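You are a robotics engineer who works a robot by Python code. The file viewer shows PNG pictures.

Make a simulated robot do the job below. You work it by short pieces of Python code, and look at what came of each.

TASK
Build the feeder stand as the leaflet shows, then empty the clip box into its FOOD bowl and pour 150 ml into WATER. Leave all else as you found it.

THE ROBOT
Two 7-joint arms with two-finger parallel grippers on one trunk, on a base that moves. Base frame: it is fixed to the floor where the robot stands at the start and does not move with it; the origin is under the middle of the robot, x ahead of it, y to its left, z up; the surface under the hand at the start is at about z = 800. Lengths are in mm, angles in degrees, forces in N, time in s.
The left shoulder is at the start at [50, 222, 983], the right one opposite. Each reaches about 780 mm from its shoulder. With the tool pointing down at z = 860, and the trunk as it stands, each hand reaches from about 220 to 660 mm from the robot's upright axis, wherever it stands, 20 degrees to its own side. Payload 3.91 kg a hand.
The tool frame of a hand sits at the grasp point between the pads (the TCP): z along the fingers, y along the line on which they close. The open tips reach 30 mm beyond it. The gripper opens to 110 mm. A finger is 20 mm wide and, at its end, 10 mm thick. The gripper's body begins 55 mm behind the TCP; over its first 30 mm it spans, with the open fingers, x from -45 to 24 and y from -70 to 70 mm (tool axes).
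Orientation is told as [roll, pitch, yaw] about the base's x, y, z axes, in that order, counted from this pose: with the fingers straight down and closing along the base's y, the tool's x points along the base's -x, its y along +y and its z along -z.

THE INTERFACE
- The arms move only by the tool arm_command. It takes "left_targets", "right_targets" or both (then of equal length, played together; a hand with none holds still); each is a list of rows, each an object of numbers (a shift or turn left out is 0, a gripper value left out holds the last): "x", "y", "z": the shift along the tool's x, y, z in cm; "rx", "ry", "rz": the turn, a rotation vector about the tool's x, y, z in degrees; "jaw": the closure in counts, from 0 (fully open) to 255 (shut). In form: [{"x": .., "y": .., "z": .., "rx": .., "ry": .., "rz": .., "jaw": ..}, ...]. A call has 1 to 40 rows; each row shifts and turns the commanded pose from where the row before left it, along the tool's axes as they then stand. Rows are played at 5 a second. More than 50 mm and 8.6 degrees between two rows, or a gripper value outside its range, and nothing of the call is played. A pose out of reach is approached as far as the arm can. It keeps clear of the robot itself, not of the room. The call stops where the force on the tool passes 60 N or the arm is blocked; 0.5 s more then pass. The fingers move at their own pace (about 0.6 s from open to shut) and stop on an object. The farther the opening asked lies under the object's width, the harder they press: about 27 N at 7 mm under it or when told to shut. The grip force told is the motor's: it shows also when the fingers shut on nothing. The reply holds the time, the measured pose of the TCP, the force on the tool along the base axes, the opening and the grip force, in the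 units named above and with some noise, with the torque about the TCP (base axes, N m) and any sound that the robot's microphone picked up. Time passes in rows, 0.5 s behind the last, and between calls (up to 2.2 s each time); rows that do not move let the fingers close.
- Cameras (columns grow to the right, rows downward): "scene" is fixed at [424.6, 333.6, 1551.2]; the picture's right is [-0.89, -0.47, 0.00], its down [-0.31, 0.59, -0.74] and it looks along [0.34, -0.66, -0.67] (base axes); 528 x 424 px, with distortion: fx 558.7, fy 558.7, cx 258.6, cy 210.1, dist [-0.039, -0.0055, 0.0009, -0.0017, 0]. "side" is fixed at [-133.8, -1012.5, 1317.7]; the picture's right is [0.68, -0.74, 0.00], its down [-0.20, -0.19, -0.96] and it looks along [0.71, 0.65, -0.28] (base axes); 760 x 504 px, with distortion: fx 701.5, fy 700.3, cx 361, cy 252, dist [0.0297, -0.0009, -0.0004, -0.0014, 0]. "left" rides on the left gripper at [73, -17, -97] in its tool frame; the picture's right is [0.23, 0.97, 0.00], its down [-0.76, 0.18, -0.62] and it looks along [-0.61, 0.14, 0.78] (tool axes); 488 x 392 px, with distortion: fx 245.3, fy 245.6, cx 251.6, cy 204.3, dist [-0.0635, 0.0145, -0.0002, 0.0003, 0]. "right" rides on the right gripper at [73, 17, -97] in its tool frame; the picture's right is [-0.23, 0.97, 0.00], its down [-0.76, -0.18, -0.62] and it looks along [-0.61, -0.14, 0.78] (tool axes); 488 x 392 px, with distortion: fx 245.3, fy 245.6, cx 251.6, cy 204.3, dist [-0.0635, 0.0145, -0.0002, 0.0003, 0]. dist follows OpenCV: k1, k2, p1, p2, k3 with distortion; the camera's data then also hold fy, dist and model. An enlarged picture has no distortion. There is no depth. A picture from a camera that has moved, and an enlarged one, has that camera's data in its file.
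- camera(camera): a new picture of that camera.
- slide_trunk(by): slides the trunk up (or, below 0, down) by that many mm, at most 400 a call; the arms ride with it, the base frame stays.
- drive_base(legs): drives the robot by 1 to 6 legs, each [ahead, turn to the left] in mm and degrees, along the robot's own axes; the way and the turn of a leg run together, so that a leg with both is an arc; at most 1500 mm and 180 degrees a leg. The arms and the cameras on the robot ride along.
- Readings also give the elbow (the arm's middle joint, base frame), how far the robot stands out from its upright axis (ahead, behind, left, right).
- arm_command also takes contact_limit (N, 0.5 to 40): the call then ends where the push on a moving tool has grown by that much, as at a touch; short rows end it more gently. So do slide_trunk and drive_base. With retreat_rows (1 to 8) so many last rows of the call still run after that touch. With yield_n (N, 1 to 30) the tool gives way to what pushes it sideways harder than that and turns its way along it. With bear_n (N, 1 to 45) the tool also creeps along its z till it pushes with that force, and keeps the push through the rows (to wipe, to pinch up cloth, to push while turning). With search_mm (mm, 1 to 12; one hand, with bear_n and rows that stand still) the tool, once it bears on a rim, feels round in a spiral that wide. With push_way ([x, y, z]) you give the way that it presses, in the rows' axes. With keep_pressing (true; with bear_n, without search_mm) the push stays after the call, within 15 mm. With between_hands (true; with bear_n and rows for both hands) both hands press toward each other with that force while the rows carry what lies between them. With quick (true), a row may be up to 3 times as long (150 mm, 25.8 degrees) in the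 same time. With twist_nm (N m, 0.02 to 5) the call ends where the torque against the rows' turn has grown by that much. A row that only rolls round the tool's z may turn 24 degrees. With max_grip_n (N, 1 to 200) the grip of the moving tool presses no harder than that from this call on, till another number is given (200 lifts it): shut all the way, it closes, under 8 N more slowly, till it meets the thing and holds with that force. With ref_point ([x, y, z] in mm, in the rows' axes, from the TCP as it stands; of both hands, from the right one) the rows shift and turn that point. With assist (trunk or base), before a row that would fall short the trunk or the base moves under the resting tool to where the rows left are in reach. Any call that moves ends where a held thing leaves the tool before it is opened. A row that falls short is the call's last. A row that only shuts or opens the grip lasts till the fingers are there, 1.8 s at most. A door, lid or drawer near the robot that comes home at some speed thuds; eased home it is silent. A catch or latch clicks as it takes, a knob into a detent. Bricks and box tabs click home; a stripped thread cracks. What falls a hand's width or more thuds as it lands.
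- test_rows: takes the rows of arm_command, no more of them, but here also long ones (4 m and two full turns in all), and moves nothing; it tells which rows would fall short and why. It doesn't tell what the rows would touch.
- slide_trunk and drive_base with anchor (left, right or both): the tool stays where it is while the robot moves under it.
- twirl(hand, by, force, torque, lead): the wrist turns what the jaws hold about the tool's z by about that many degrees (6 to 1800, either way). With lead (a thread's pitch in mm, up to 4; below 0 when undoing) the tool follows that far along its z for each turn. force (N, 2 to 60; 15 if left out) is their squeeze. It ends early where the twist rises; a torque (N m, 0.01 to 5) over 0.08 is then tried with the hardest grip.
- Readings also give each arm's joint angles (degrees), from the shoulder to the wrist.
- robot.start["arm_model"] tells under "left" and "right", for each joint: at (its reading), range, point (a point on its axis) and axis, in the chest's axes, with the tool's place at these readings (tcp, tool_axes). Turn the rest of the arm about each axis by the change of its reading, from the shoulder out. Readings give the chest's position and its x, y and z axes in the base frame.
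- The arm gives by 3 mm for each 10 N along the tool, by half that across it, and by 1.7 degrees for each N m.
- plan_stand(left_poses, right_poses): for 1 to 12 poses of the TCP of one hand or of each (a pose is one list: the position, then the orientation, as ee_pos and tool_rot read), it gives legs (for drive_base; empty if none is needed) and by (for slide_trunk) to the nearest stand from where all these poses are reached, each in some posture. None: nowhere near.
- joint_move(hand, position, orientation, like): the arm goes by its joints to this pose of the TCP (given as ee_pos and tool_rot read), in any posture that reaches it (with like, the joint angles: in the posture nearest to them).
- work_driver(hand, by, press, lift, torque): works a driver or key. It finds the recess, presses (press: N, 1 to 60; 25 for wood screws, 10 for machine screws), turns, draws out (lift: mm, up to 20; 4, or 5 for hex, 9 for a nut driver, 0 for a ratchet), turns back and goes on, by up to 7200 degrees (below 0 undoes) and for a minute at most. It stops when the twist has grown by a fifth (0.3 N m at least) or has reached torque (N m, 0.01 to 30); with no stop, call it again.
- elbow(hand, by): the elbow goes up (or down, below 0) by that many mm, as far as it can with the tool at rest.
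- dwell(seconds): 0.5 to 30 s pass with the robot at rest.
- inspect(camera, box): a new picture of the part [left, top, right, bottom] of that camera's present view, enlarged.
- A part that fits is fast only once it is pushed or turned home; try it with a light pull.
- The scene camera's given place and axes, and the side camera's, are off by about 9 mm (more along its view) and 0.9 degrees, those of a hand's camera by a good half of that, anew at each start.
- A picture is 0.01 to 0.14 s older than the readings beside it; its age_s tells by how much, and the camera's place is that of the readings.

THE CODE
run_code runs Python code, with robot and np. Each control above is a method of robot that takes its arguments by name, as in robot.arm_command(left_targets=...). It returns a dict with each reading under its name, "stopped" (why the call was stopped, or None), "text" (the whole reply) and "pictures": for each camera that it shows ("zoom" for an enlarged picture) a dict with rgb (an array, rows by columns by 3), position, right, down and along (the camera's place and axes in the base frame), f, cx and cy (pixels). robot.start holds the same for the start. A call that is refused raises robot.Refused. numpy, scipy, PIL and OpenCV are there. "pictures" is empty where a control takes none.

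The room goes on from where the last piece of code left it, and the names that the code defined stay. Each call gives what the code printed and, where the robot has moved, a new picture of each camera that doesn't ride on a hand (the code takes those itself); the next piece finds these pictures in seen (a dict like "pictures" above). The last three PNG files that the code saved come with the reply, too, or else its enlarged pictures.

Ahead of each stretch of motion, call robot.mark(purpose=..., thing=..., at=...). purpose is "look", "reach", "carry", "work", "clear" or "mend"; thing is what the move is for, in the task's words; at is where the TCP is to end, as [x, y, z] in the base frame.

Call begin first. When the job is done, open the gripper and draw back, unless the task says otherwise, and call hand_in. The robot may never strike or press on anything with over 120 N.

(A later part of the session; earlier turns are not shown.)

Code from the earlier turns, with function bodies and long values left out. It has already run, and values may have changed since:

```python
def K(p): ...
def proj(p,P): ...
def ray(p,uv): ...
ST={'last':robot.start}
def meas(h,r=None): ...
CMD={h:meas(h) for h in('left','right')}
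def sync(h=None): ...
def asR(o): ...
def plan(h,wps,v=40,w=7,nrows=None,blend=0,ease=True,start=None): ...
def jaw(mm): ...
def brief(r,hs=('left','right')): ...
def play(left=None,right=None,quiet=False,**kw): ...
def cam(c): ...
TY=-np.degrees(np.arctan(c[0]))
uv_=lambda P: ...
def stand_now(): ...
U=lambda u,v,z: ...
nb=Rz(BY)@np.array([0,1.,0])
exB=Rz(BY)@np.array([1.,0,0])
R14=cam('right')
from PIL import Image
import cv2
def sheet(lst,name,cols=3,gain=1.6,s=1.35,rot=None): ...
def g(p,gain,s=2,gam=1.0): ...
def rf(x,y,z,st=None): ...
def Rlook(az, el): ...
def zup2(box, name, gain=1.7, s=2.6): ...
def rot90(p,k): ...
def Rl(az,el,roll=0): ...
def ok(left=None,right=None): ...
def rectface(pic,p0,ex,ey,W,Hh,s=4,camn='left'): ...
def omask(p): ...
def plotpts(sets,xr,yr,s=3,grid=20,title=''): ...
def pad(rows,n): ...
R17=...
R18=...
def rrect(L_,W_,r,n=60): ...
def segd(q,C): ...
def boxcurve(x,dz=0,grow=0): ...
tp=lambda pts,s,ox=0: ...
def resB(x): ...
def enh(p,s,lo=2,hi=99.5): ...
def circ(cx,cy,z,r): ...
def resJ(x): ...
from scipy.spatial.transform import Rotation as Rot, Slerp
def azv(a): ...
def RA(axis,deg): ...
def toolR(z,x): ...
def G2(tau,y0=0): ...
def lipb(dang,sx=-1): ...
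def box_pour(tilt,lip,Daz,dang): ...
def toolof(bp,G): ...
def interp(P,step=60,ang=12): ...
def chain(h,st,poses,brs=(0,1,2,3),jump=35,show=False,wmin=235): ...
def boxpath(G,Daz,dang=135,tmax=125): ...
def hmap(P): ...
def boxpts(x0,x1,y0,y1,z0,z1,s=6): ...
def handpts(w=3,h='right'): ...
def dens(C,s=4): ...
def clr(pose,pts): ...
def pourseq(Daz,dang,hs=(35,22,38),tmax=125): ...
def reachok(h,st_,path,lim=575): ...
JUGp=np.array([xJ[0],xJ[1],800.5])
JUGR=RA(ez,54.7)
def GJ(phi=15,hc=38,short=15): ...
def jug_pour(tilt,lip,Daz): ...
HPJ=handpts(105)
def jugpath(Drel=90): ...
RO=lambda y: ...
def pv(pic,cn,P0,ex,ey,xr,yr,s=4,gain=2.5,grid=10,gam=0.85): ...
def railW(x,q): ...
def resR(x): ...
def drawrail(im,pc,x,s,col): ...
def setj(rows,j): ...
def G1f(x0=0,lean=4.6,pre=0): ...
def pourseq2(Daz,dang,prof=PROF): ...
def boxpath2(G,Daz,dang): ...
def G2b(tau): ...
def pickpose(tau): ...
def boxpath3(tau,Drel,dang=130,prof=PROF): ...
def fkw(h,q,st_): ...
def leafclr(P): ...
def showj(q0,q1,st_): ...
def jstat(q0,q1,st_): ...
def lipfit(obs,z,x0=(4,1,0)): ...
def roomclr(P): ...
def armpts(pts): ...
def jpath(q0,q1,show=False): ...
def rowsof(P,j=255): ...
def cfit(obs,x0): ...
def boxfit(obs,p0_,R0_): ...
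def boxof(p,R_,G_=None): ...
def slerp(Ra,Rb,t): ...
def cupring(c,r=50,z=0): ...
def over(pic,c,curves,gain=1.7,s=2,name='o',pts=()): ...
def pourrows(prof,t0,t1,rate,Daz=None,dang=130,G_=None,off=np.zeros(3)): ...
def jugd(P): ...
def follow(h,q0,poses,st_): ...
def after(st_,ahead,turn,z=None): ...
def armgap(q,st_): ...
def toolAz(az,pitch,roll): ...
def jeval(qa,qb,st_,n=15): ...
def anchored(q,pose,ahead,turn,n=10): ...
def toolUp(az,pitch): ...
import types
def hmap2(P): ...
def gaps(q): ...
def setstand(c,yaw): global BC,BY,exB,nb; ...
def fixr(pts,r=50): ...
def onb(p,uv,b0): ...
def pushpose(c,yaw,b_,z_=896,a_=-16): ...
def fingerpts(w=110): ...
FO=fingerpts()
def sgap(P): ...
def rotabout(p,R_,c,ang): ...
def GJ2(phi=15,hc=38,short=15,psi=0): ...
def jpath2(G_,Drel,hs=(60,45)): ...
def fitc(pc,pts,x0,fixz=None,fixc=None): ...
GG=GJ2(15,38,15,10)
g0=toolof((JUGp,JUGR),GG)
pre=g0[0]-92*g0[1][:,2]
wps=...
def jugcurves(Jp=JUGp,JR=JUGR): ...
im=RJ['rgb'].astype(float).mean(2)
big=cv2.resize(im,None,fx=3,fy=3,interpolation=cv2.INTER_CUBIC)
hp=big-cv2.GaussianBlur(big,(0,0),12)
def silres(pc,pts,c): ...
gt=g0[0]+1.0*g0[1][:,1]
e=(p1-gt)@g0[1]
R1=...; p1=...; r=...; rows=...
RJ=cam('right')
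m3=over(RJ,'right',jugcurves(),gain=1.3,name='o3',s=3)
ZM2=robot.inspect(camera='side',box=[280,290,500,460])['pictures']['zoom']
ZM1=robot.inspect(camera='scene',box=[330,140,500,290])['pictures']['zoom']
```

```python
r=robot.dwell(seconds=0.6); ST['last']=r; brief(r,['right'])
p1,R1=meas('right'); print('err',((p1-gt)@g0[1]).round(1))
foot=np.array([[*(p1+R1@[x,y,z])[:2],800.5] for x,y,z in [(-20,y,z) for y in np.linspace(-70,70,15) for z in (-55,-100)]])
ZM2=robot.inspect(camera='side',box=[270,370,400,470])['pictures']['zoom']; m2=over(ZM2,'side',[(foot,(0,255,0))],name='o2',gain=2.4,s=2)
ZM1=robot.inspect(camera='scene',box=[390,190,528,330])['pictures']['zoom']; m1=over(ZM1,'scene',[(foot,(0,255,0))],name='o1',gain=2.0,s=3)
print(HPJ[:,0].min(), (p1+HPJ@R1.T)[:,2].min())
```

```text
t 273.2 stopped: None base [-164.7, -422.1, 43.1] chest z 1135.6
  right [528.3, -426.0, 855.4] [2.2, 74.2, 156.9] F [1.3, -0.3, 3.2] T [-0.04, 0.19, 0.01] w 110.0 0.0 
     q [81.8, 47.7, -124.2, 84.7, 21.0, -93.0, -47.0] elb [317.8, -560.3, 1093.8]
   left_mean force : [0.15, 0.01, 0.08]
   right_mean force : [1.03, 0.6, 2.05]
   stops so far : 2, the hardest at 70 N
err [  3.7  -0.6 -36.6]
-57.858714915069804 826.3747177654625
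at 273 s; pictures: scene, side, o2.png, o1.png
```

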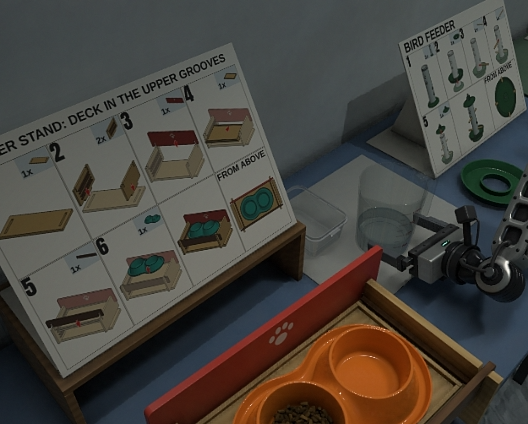

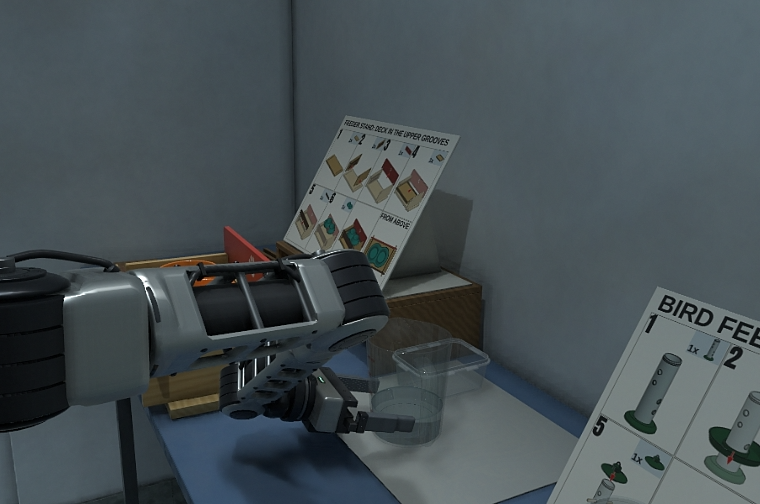

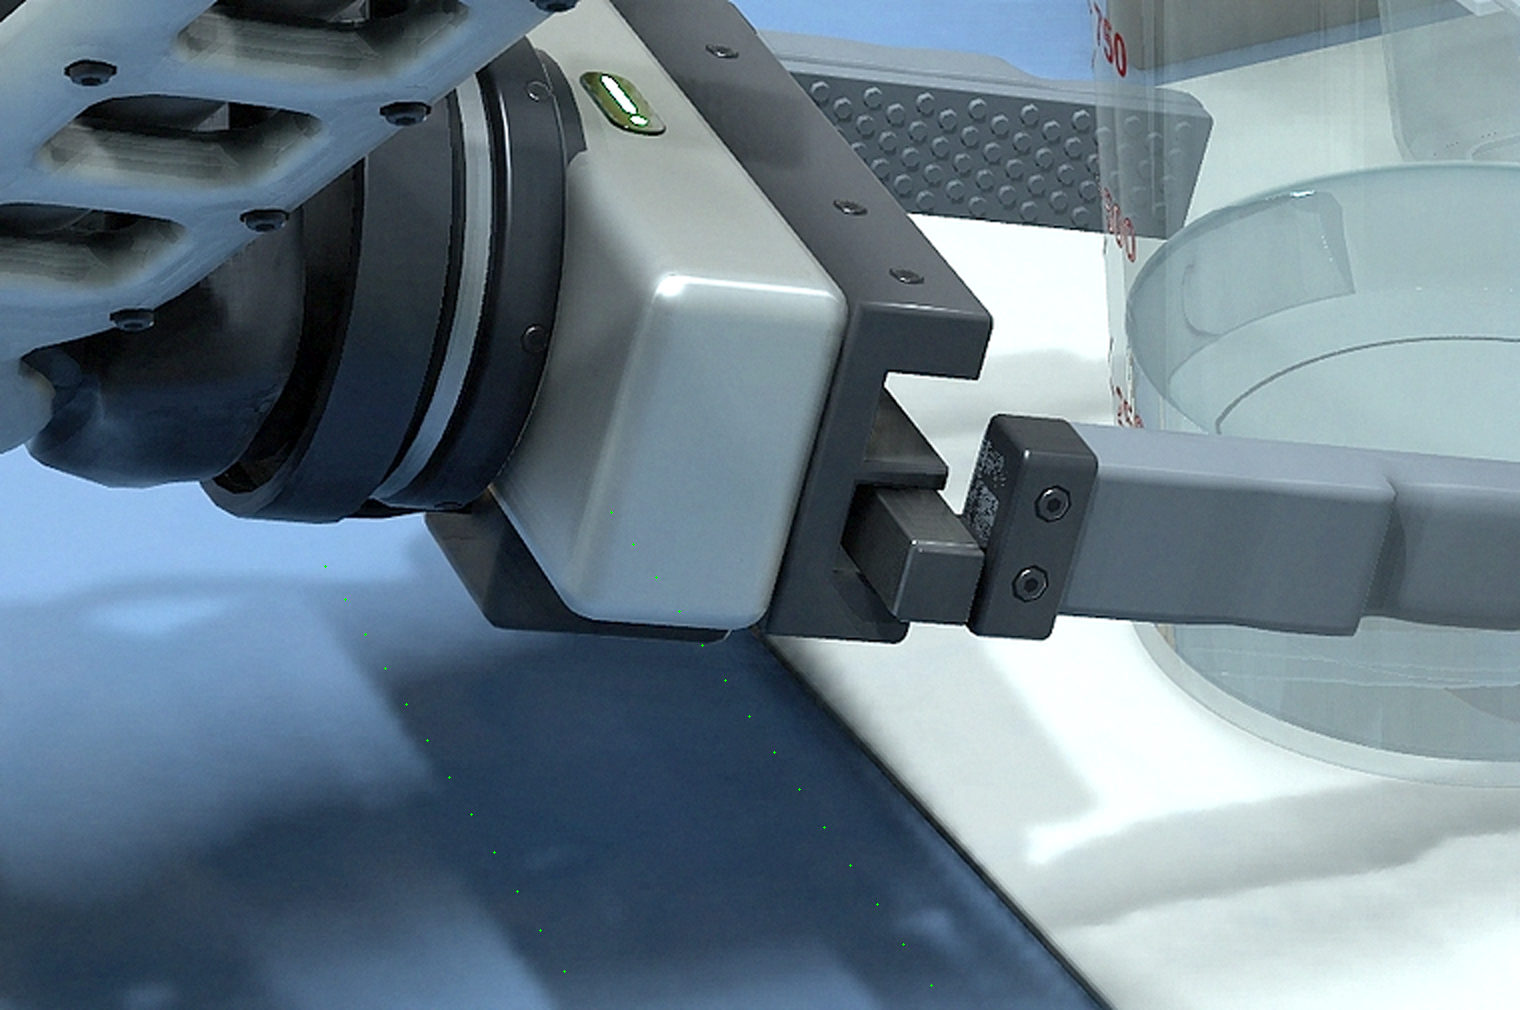

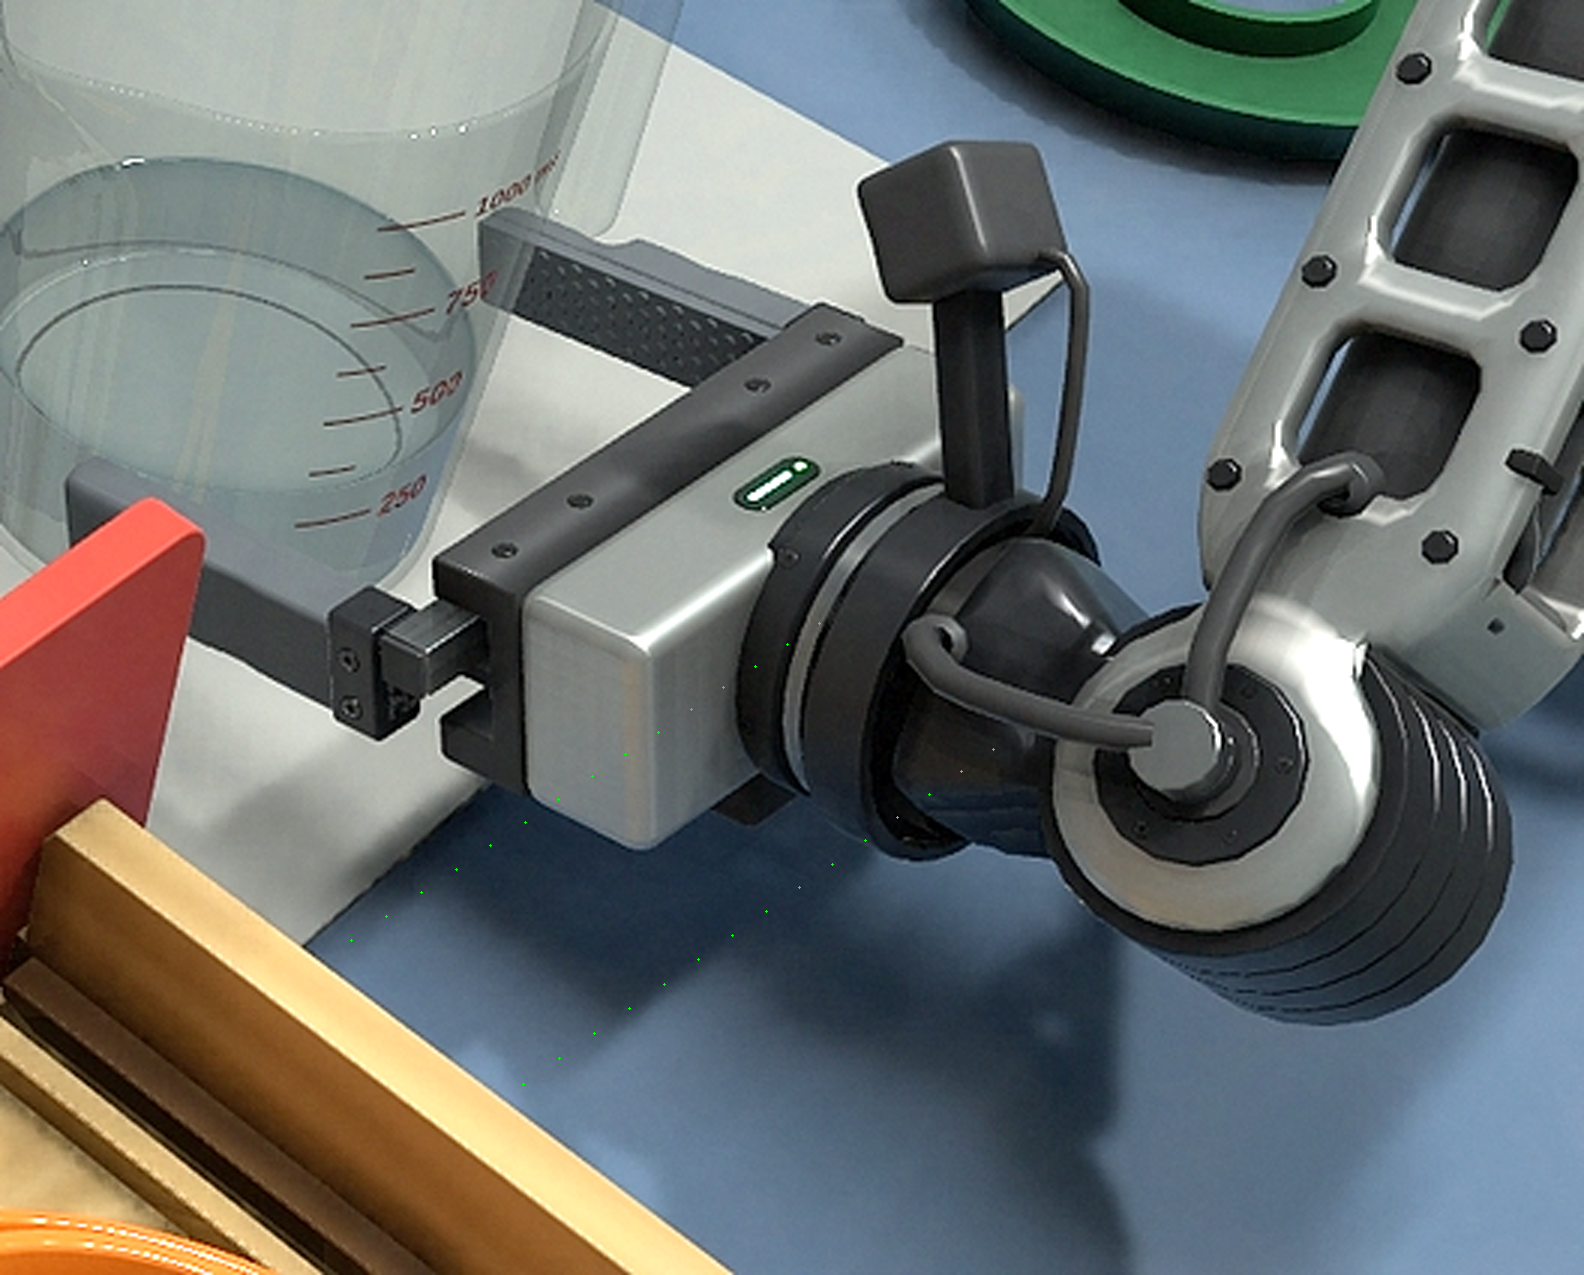

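```python
PX=np.array([438.,-446,851]); print(uv_(PX).round())
line=np.array([[PX[0],PX[1],z] for z in np.linspace(800,851,12)])
S_=robot.start['pictures']; print(S_.keys())
over(S_['scene'],'scene',[(line,(255,0,255))],name='o1',gain=1.9,s=3)
over(S_['side'],'side',[(line,(255,0,255))],name='o2',gain=1.9,s=2)
over(S_['right'],'right',[(line,(255,0,255))],name='o3',gain=1.4,s=3)
print([ (k,uv_(np.array(globals()[k])).round()) for k in ('RAILc',)])
```

```text
[ 560. -277.  851.]
dict_keys(['scene', 'right', 'left', 'side'])
[('RAILc', array([663., 587.,   0.]))]
at 273 s; pictures: o1.png, o2.png, o3.png
```

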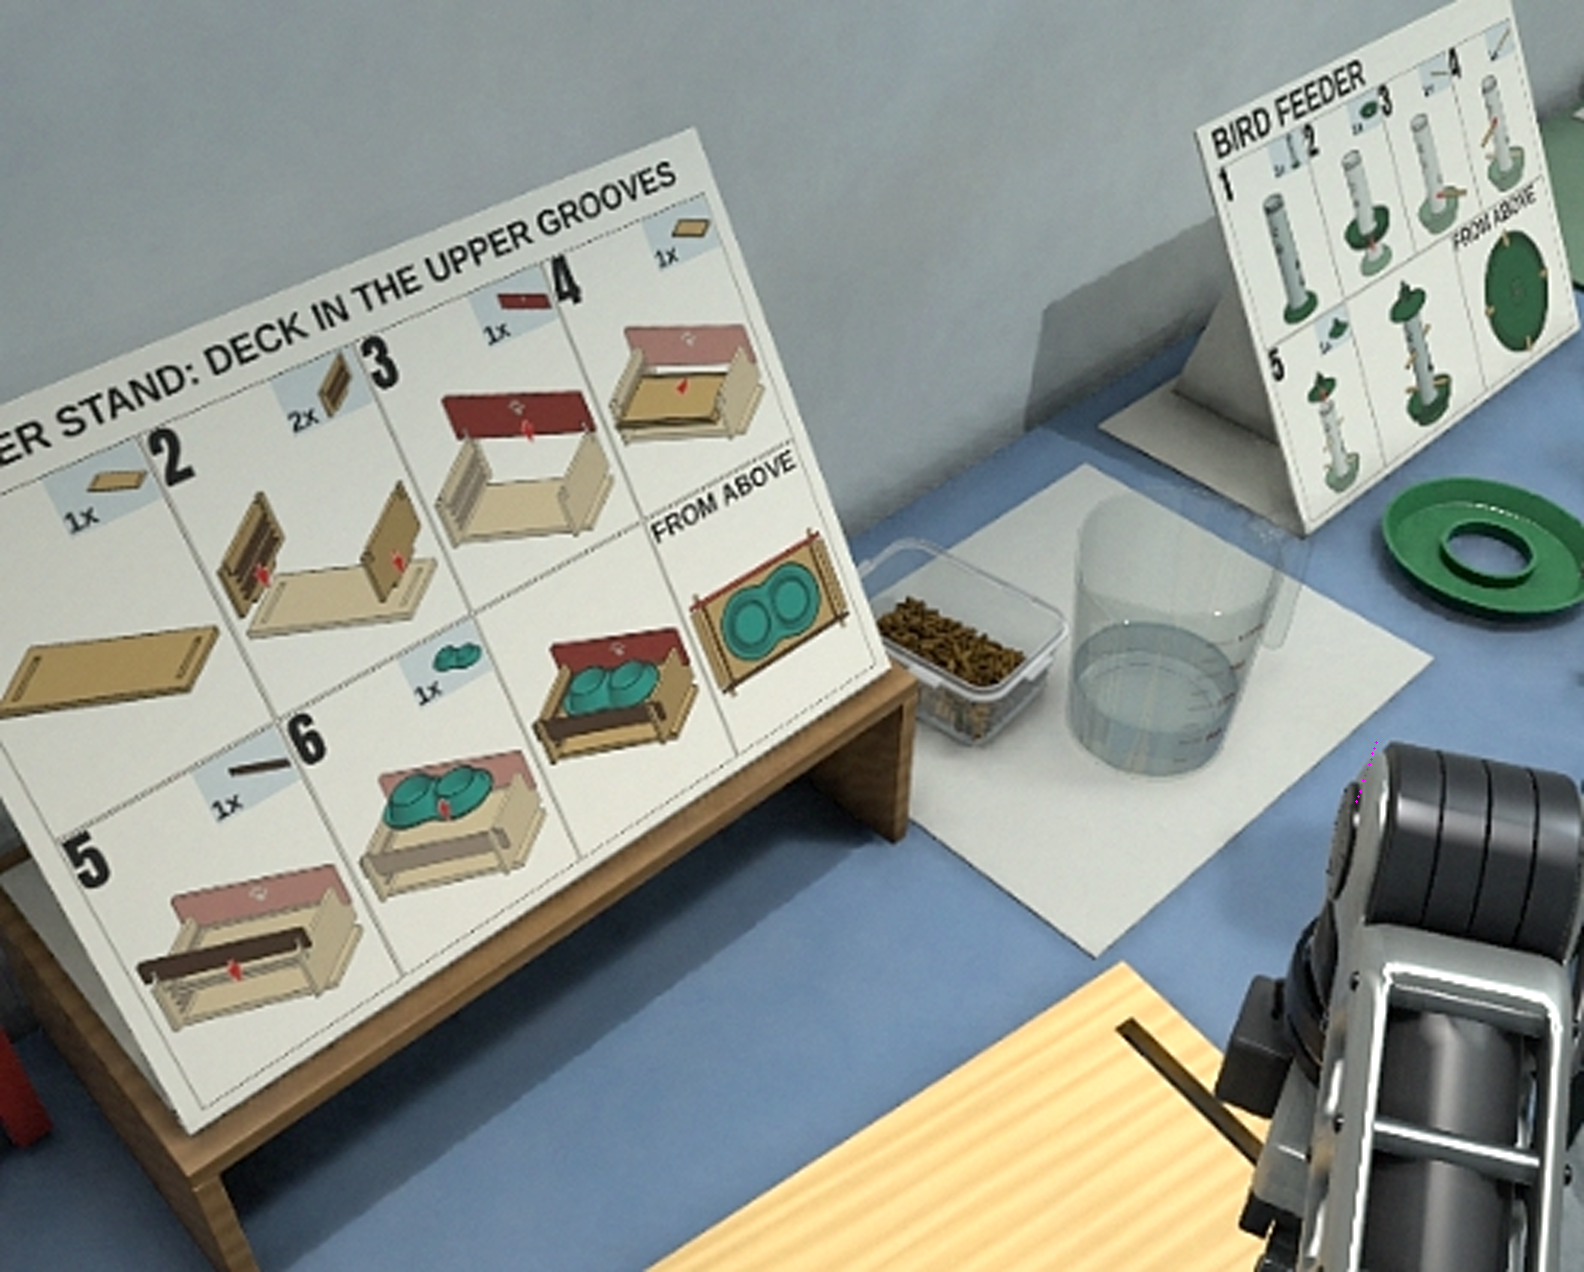

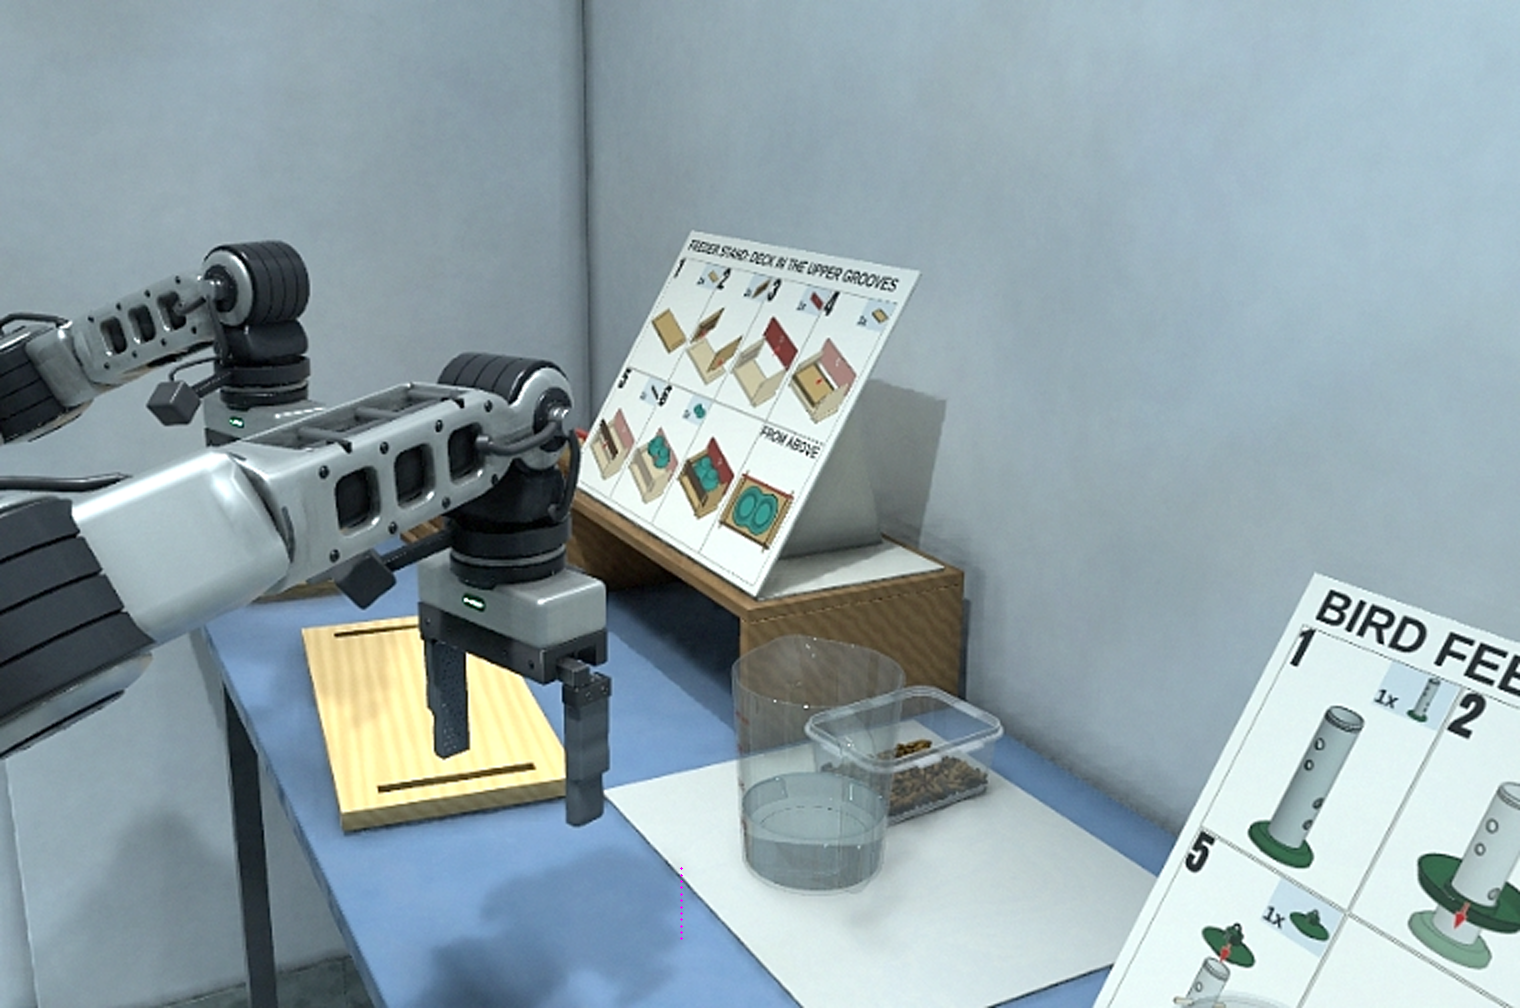

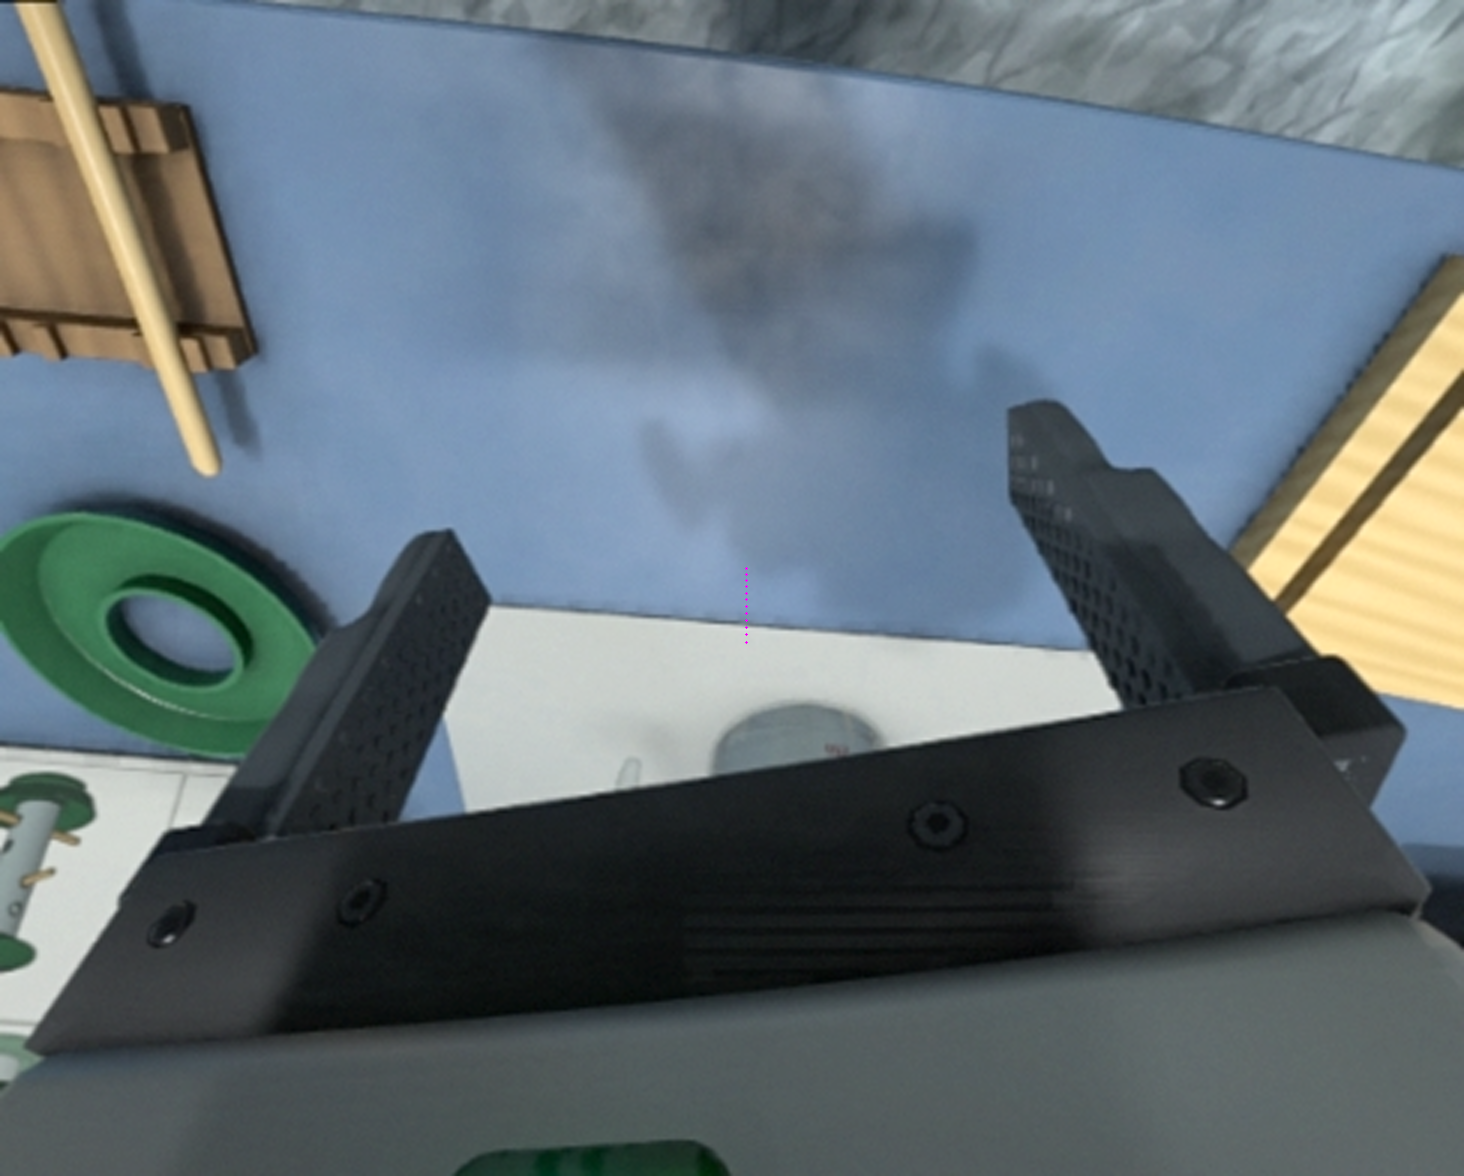

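```python
sync('right'); p1,R1=meas('right'); YP=TY+174
RD=asR([0,0,YP]); c1_=U(507,-276,900)
wps=[(p1+[0,0,25],R1,0),(p1+[0,0,62]-45*azv(TY-6),R1,0),(U(560,-245,935),slerp(R1,RD,0.45),255),(c1_+[0,0,12],RD,255),(c1_,RD,255)]
rows=plan('right',wps,v=24,w=8,blend=0.5)
F=follow('right',np.array(ST['last']['right_joint angles']),[x[:2] for x in rows],stand_now())
for (p,R_,j),(q,pts) in zip(rows,F):
    Ph=np.vstack([p+HPJ@R_.T,p+FO@R_.T]); print(uv_(p).round(),j,min(sgap(Ph).values()),round(jugd(Ph)),round(Ph[:,2].min()),q.round())
good=ok(right=rows+[(c1_-[0,0,72],RD,255)])
```

```text
[ 639. -228.  868.] 0 91 1 839 [  84.   49. -124.   87.   21.  -94.  -48.]
[ 630. -228.  888.] 0 90 3 858 [  86.   50. -124.   91.   22.  -97.  -50.]
[ 612. -226.  902.] 0 90 12 873 [  88.   50. -123.   95.   23. -101.  -50.]
[ 596. -225.  916.] 0 91 22 887 [  90.   50. -122.   99.   24. -104.  -50.]
[ 586. -229.  921.] 255 96 26 900 [  92.   54. -119.  103.   29. -102.  -53.]
[ 578. -234.  926.] 255 102 30 901 [  94.   57. -117.  106.   35. -100.  -56.]
[ 570. -239.  930.] 255 108 36 903 [  96.   60. -114.  108.   42.  -97.  -59.]
[ 562. -244.  933.] 255 114 43 904 [  97.   63. -111.  109.   49.  -95.  -63.]
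[ 553. -249.  932.] 255 121 52 901 [  98.   66. -109.  110.   57.  -92.  -66.]
[ 543. -255.  928.] 255 129 63 896 [  98.   68. -107.  109.   64.  -90.  -69.]
[ 533. -261.  923.] 255 136 76 891 [  98.   71. -106.  109.   71.  -87.  -72.]
[ 523. -267.  919.] 255 144 80 887 [  97.   73. -104.  108.   78.  -85.  -76.]
[ 512. -273.  914.] 255 151 67 884 [  96.   74. -104.  106.   85.  -83.  -80.]
[ 507. -276.  907.] 255 155 57 877 [  95.   75. -104.  105.   89.  -81.  -82.]
[ 507. -276.  900.] 255 156 52 870 [  95.   75. -104.  105.   89.  -80.  -82.]
every row is in reach
at 273 s; pictures: scene, side
```

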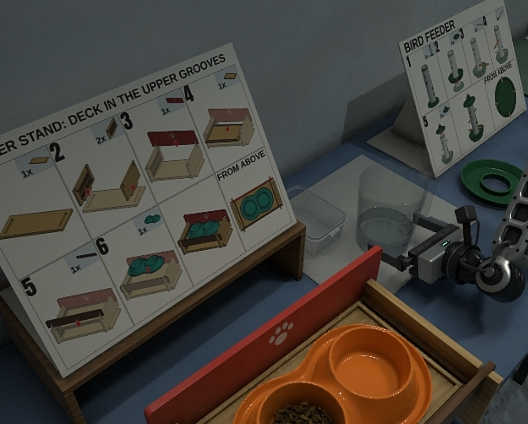

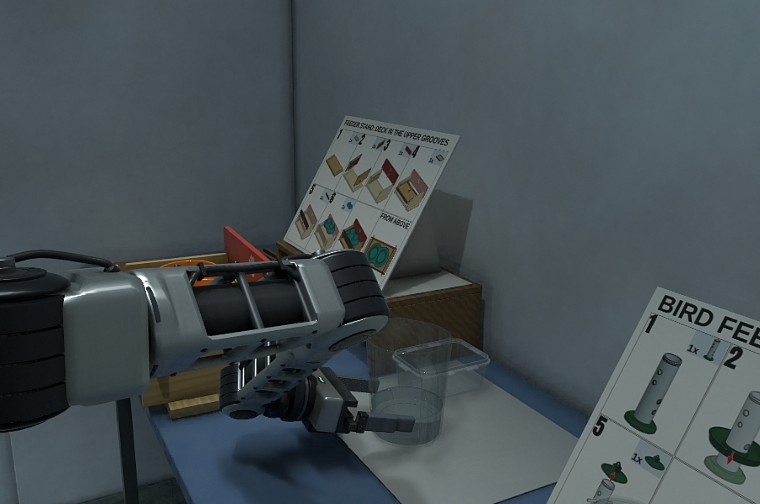

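```python
bk=-azv(TY-6)
wps=[(p1+[0,0,12]+5*bk,R1,0),(p1+[0,0,32]+18*bk,R1,0),(p1+[0,0,62]+50*bk,R1,0),(U(560,-245,935),slerp(R1,RD,0.45),255),(c1_+[0,0,12],RD,255),(c1_,RD,255)]
rows=plan('right',wps,v=22,w=8,blend=0.4)
print([round(jugd(p+FO@R_.T)) for p,R_,j in rows[:5]], round(jugd(p1+FO@R1.T)))
robot.mark(purpose='look',thing='unseen obstacle before the jug',at=[float(x) for x in c1_-[0,0,68]])
r=play(right=rows)
PROBES=[]
def probe(zmin=826,lim=3,jw=None):
    sync('right'); p,R_=CMD['right']
    r=play(right=plan('right',[(np.r_[p[:2],zmin],R_,jw)],v=5,ease=False),contact_limit=lim,quiet=True)
    p,R_=meas('right'); tip=p+30*R_[:,2]
    print('tip',uv_(tip).round(1),'stop',bool(r['stopped']),'F',r['right_force'],'T',r['right_wrist_torque'],'w',r['right_grip_width'],[l for l in r['text'].split('\n') if 'sound' in l or 'heard' in l]); PROBES.append((uv_(tip),bool(r['stopped']))); return r
if not r['stopped']: r=probe()
```

```text
[5, 9, 17, 27, 30] 4
t 276.5 stopped: None base [-164.7, -422.1, 43.1] chest z 1135.5
  right [388.4, -426.2, 898.3] [0.2, 0.0, 154.9] F [-0.5, 0.4, 1.4] T [0.01, 0.03, 0.03] w 0.1 21.4 
     q [92.4, 75.0, -101.7, 104.7, 88.2, -80.9, -82.1] elb [285.1, -692.0, 1135.0]
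   right joints allow a turn about the tool's z of : [250.0, -90.0]
   stops so far : 2, the hardest at 70 N
  resync right err 9.4 0.1
tip [ 506.3 -274.8  805.4] stop True F [0.0, 0.2, 1.1] T [0.01, 0.05, 0.04] w 0.1 []
at 280 s; pictures: scene, side
```

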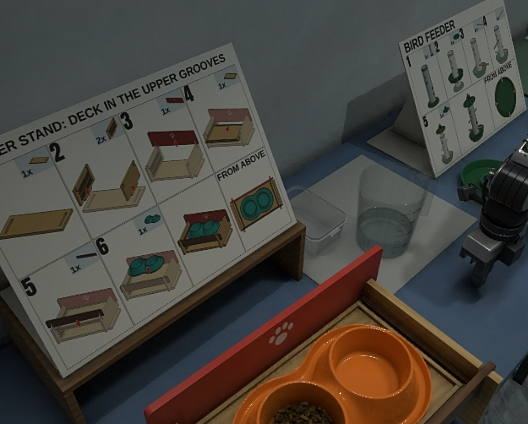

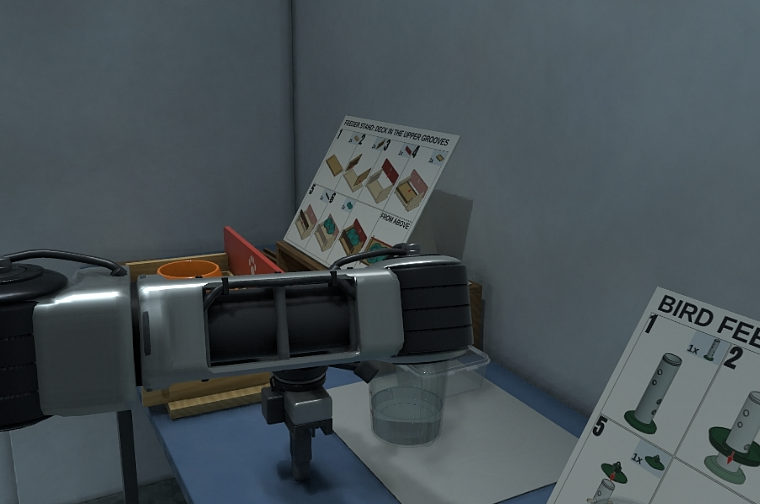

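```python
ZM2=robot.inspect(camera='side',box=[250,420,360,500])['pictures']['zoom']; p1,R1=meas('right')
m2=over(ZM2,'side',[(np.array([[*(p1+R1@[x,y,30])[:2],799.5] for x in (-10,10) for y in (-10,10)]),(255,0,255))],name='o2',gain=2.2,s=2)
sync('right'); p1,R1=CMD['right']; pu=p1+[0,0,8]
rows=[(pu,R1,255)]+[(pu,R1,jaw(w)) for w in (20,35,48,58,66,74,82)]
r=play(right=rows,max_grip_n=8)
print(r['right_grip_width'],r['right_gripper_force'])
```

```text
t 296.3 stopped: None base [-164.7, -422.1, 43.1] chest z 1131.2
  right [388.4, -427.3, 842.7] [0.1, 0.0, 154.9] F [-0.1, -0.7, 0.3] T [0.04, 0.0, 0.01] w 62.4 0.0 
     q [86.9, 73.0, -105.0, 102.1, 85.1, -72.7, -81.9] elb [287.8, -685.0, 1119.5]
   left_mean force : [-0.03, 0.01, -0.03]
   right_mean force : [0.1, -0.11, -0.19]
   right joints allow a turn about the tool's z of : [250.0, -90.0]
   stops so far : 2, the hardest at 70 N
62.4 0.0
at 296 s; pictures: scene, side, o2.png
```

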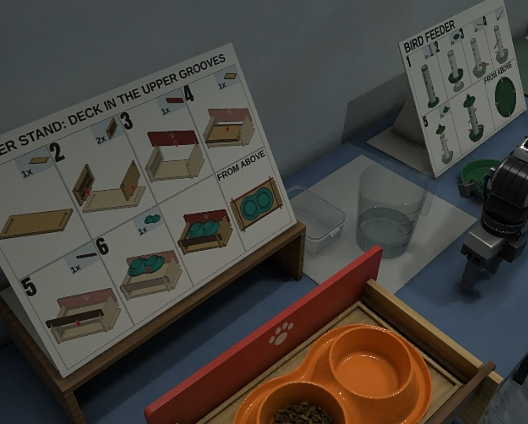

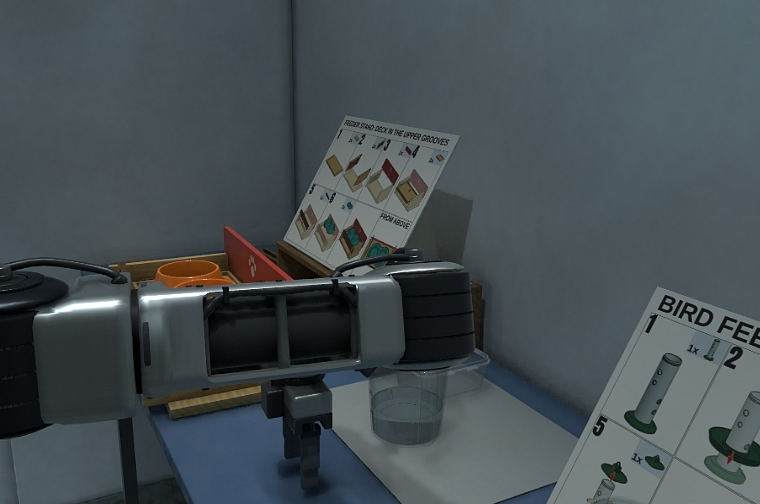

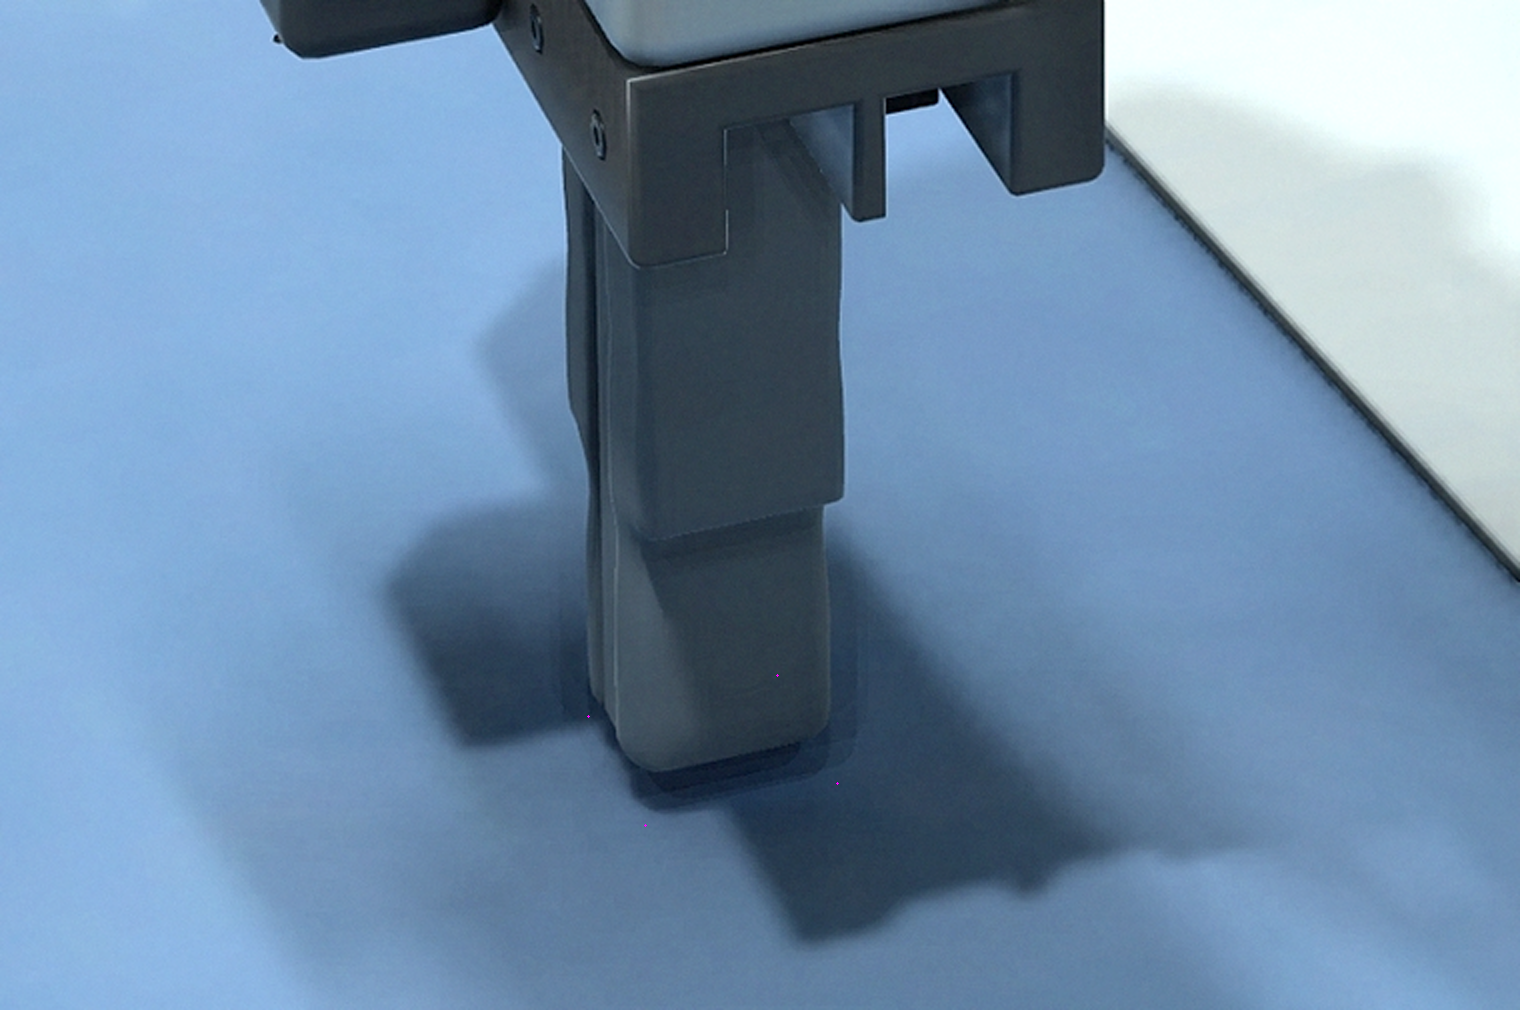

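```python
for k in ('BWL','bowlp','pg','obsB','sB','xB','hb','tgtB','B0','sb','cb','am','zbn','pgR','gR'):
    v=globals()[k]
    try:
        if isinstance(v,np.ndarray) and v.size>20: print(k,v.shape,v.min(0).round(),v.max(0).round(),v.mean(0).round())
        elif k in('obsB','sB','sb'): print(k,type(v),getattr(v,'x',None))
        else: print(k,v if not isinstance(v,tuple) else [np.round(x,2) for x in v])
    except Exception as e: print(k,e)
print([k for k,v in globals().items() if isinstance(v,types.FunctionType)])
over(R14,'right',[],gain=1.3,name='o1'); over(R17,'right',[],gain=1.3,name='o2'); over(R18,'right',[],gain=1.3,name='o3')
```

```text
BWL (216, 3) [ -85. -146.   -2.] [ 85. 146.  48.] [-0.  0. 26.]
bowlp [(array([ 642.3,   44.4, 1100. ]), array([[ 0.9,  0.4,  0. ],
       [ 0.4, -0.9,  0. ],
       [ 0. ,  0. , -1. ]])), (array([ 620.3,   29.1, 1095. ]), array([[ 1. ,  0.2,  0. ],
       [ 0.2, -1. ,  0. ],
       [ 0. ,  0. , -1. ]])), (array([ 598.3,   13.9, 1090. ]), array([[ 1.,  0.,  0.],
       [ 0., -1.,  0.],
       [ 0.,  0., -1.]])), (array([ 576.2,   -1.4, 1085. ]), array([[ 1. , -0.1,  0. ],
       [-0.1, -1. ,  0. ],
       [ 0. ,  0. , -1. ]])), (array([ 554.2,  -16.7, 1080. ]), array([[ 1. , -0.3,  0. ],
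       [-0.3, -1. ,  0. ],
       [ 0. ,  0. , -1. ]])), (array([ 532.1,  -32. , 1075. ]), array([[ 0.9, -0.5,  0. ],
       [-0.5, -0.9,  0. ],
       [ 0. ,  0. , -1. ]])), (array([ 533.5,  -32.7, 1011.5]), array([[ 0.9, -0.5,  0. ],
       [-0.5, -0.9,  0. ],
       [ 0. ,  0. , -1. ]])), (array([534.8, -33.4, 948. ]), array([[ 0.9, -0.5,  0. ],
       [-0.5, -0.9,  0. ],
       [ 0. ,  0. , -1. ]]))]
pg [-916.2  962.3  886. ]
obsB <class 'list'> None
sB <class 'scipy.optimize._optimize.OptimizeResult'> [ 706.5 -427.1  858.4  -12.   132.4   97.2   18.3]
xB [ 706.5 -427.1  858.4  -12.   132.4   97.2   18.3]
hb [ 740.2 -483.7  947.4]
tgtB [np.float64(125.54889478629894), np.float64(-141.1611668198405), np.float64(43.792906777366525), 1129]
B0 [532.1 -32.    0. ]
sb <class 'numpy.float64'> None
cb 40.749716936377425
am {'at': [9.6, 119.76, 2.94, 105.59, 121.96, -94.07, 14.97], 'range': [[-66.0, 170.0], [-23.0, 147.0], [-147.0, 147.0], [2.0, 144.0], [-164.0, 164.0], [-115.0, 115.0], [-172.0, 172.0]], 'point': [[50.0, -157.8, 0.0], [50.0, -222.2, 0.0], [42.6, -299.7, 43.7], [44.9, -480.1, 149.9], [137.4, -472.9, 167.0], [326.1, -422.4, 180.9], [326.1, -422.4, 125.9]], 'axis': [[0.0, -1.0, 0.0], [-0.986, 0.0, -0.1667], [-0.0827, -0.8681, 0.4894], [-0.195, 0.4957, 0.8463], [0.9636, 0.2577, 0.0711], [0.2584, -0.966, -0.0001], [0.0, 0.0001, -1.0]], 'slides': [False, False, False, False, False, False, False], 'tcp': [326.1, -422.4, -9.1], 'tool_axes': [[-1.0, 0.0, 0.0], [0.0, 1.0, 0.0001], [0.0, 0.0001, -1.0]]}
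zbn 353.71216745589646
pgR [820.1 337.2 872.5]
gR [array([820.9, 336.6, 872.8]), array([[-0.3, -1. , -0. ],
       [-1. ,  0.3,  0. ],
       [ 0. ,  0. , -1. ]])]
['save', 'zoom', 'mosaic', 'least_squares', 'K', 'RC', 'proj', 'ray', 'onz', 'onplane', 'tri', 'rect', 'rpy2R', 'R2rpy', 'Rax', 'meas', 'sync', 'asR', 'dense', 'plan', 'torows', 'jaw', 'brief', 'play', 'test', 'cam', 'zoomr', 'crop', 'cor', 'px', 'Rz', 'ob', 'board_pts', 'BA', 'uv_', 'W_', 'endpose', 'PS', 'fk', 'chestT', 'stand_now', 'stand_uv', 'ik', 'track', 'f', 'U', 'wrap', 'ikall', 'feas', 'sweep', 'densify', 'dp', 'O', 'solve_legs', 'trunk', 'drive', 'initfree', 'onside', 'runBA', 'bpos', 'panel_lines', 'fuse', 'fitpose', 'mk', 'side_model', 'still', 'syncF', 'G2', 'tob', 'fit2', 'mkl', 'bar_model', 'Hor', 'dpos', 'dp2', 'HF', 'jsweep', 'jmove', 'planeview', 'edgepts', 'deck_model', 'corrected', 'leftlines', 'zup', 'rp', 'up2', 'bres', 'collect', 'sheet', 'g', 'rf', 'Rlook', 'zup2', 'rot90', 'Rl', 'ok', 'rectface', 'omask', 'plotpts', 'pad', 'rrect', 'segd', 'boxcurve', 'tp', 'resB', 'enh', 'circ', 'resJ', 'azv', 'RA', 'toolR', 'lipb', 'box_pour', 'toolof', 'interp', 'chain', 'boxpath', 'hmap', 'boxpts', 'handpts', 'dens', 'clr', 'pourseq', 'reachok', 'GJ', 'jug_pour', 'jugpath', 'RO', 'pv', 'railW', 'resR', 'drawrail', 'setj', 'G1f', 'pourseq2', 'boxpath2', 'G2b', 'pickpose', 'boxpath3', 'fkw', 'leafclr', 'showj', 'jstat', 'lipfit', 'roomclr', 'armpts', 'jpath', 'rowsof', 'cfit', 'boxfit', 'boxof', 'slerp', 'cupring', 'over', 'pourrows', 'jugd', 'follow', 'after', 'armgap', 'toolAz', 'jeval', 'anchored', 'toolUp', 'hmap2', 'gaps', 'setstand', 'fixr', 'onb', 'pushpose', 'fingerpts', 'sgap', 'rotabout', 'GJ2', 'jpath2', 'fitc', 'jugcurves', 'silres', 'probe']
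at 296 s; pictures: o1.png, o2.png, o3.png
```

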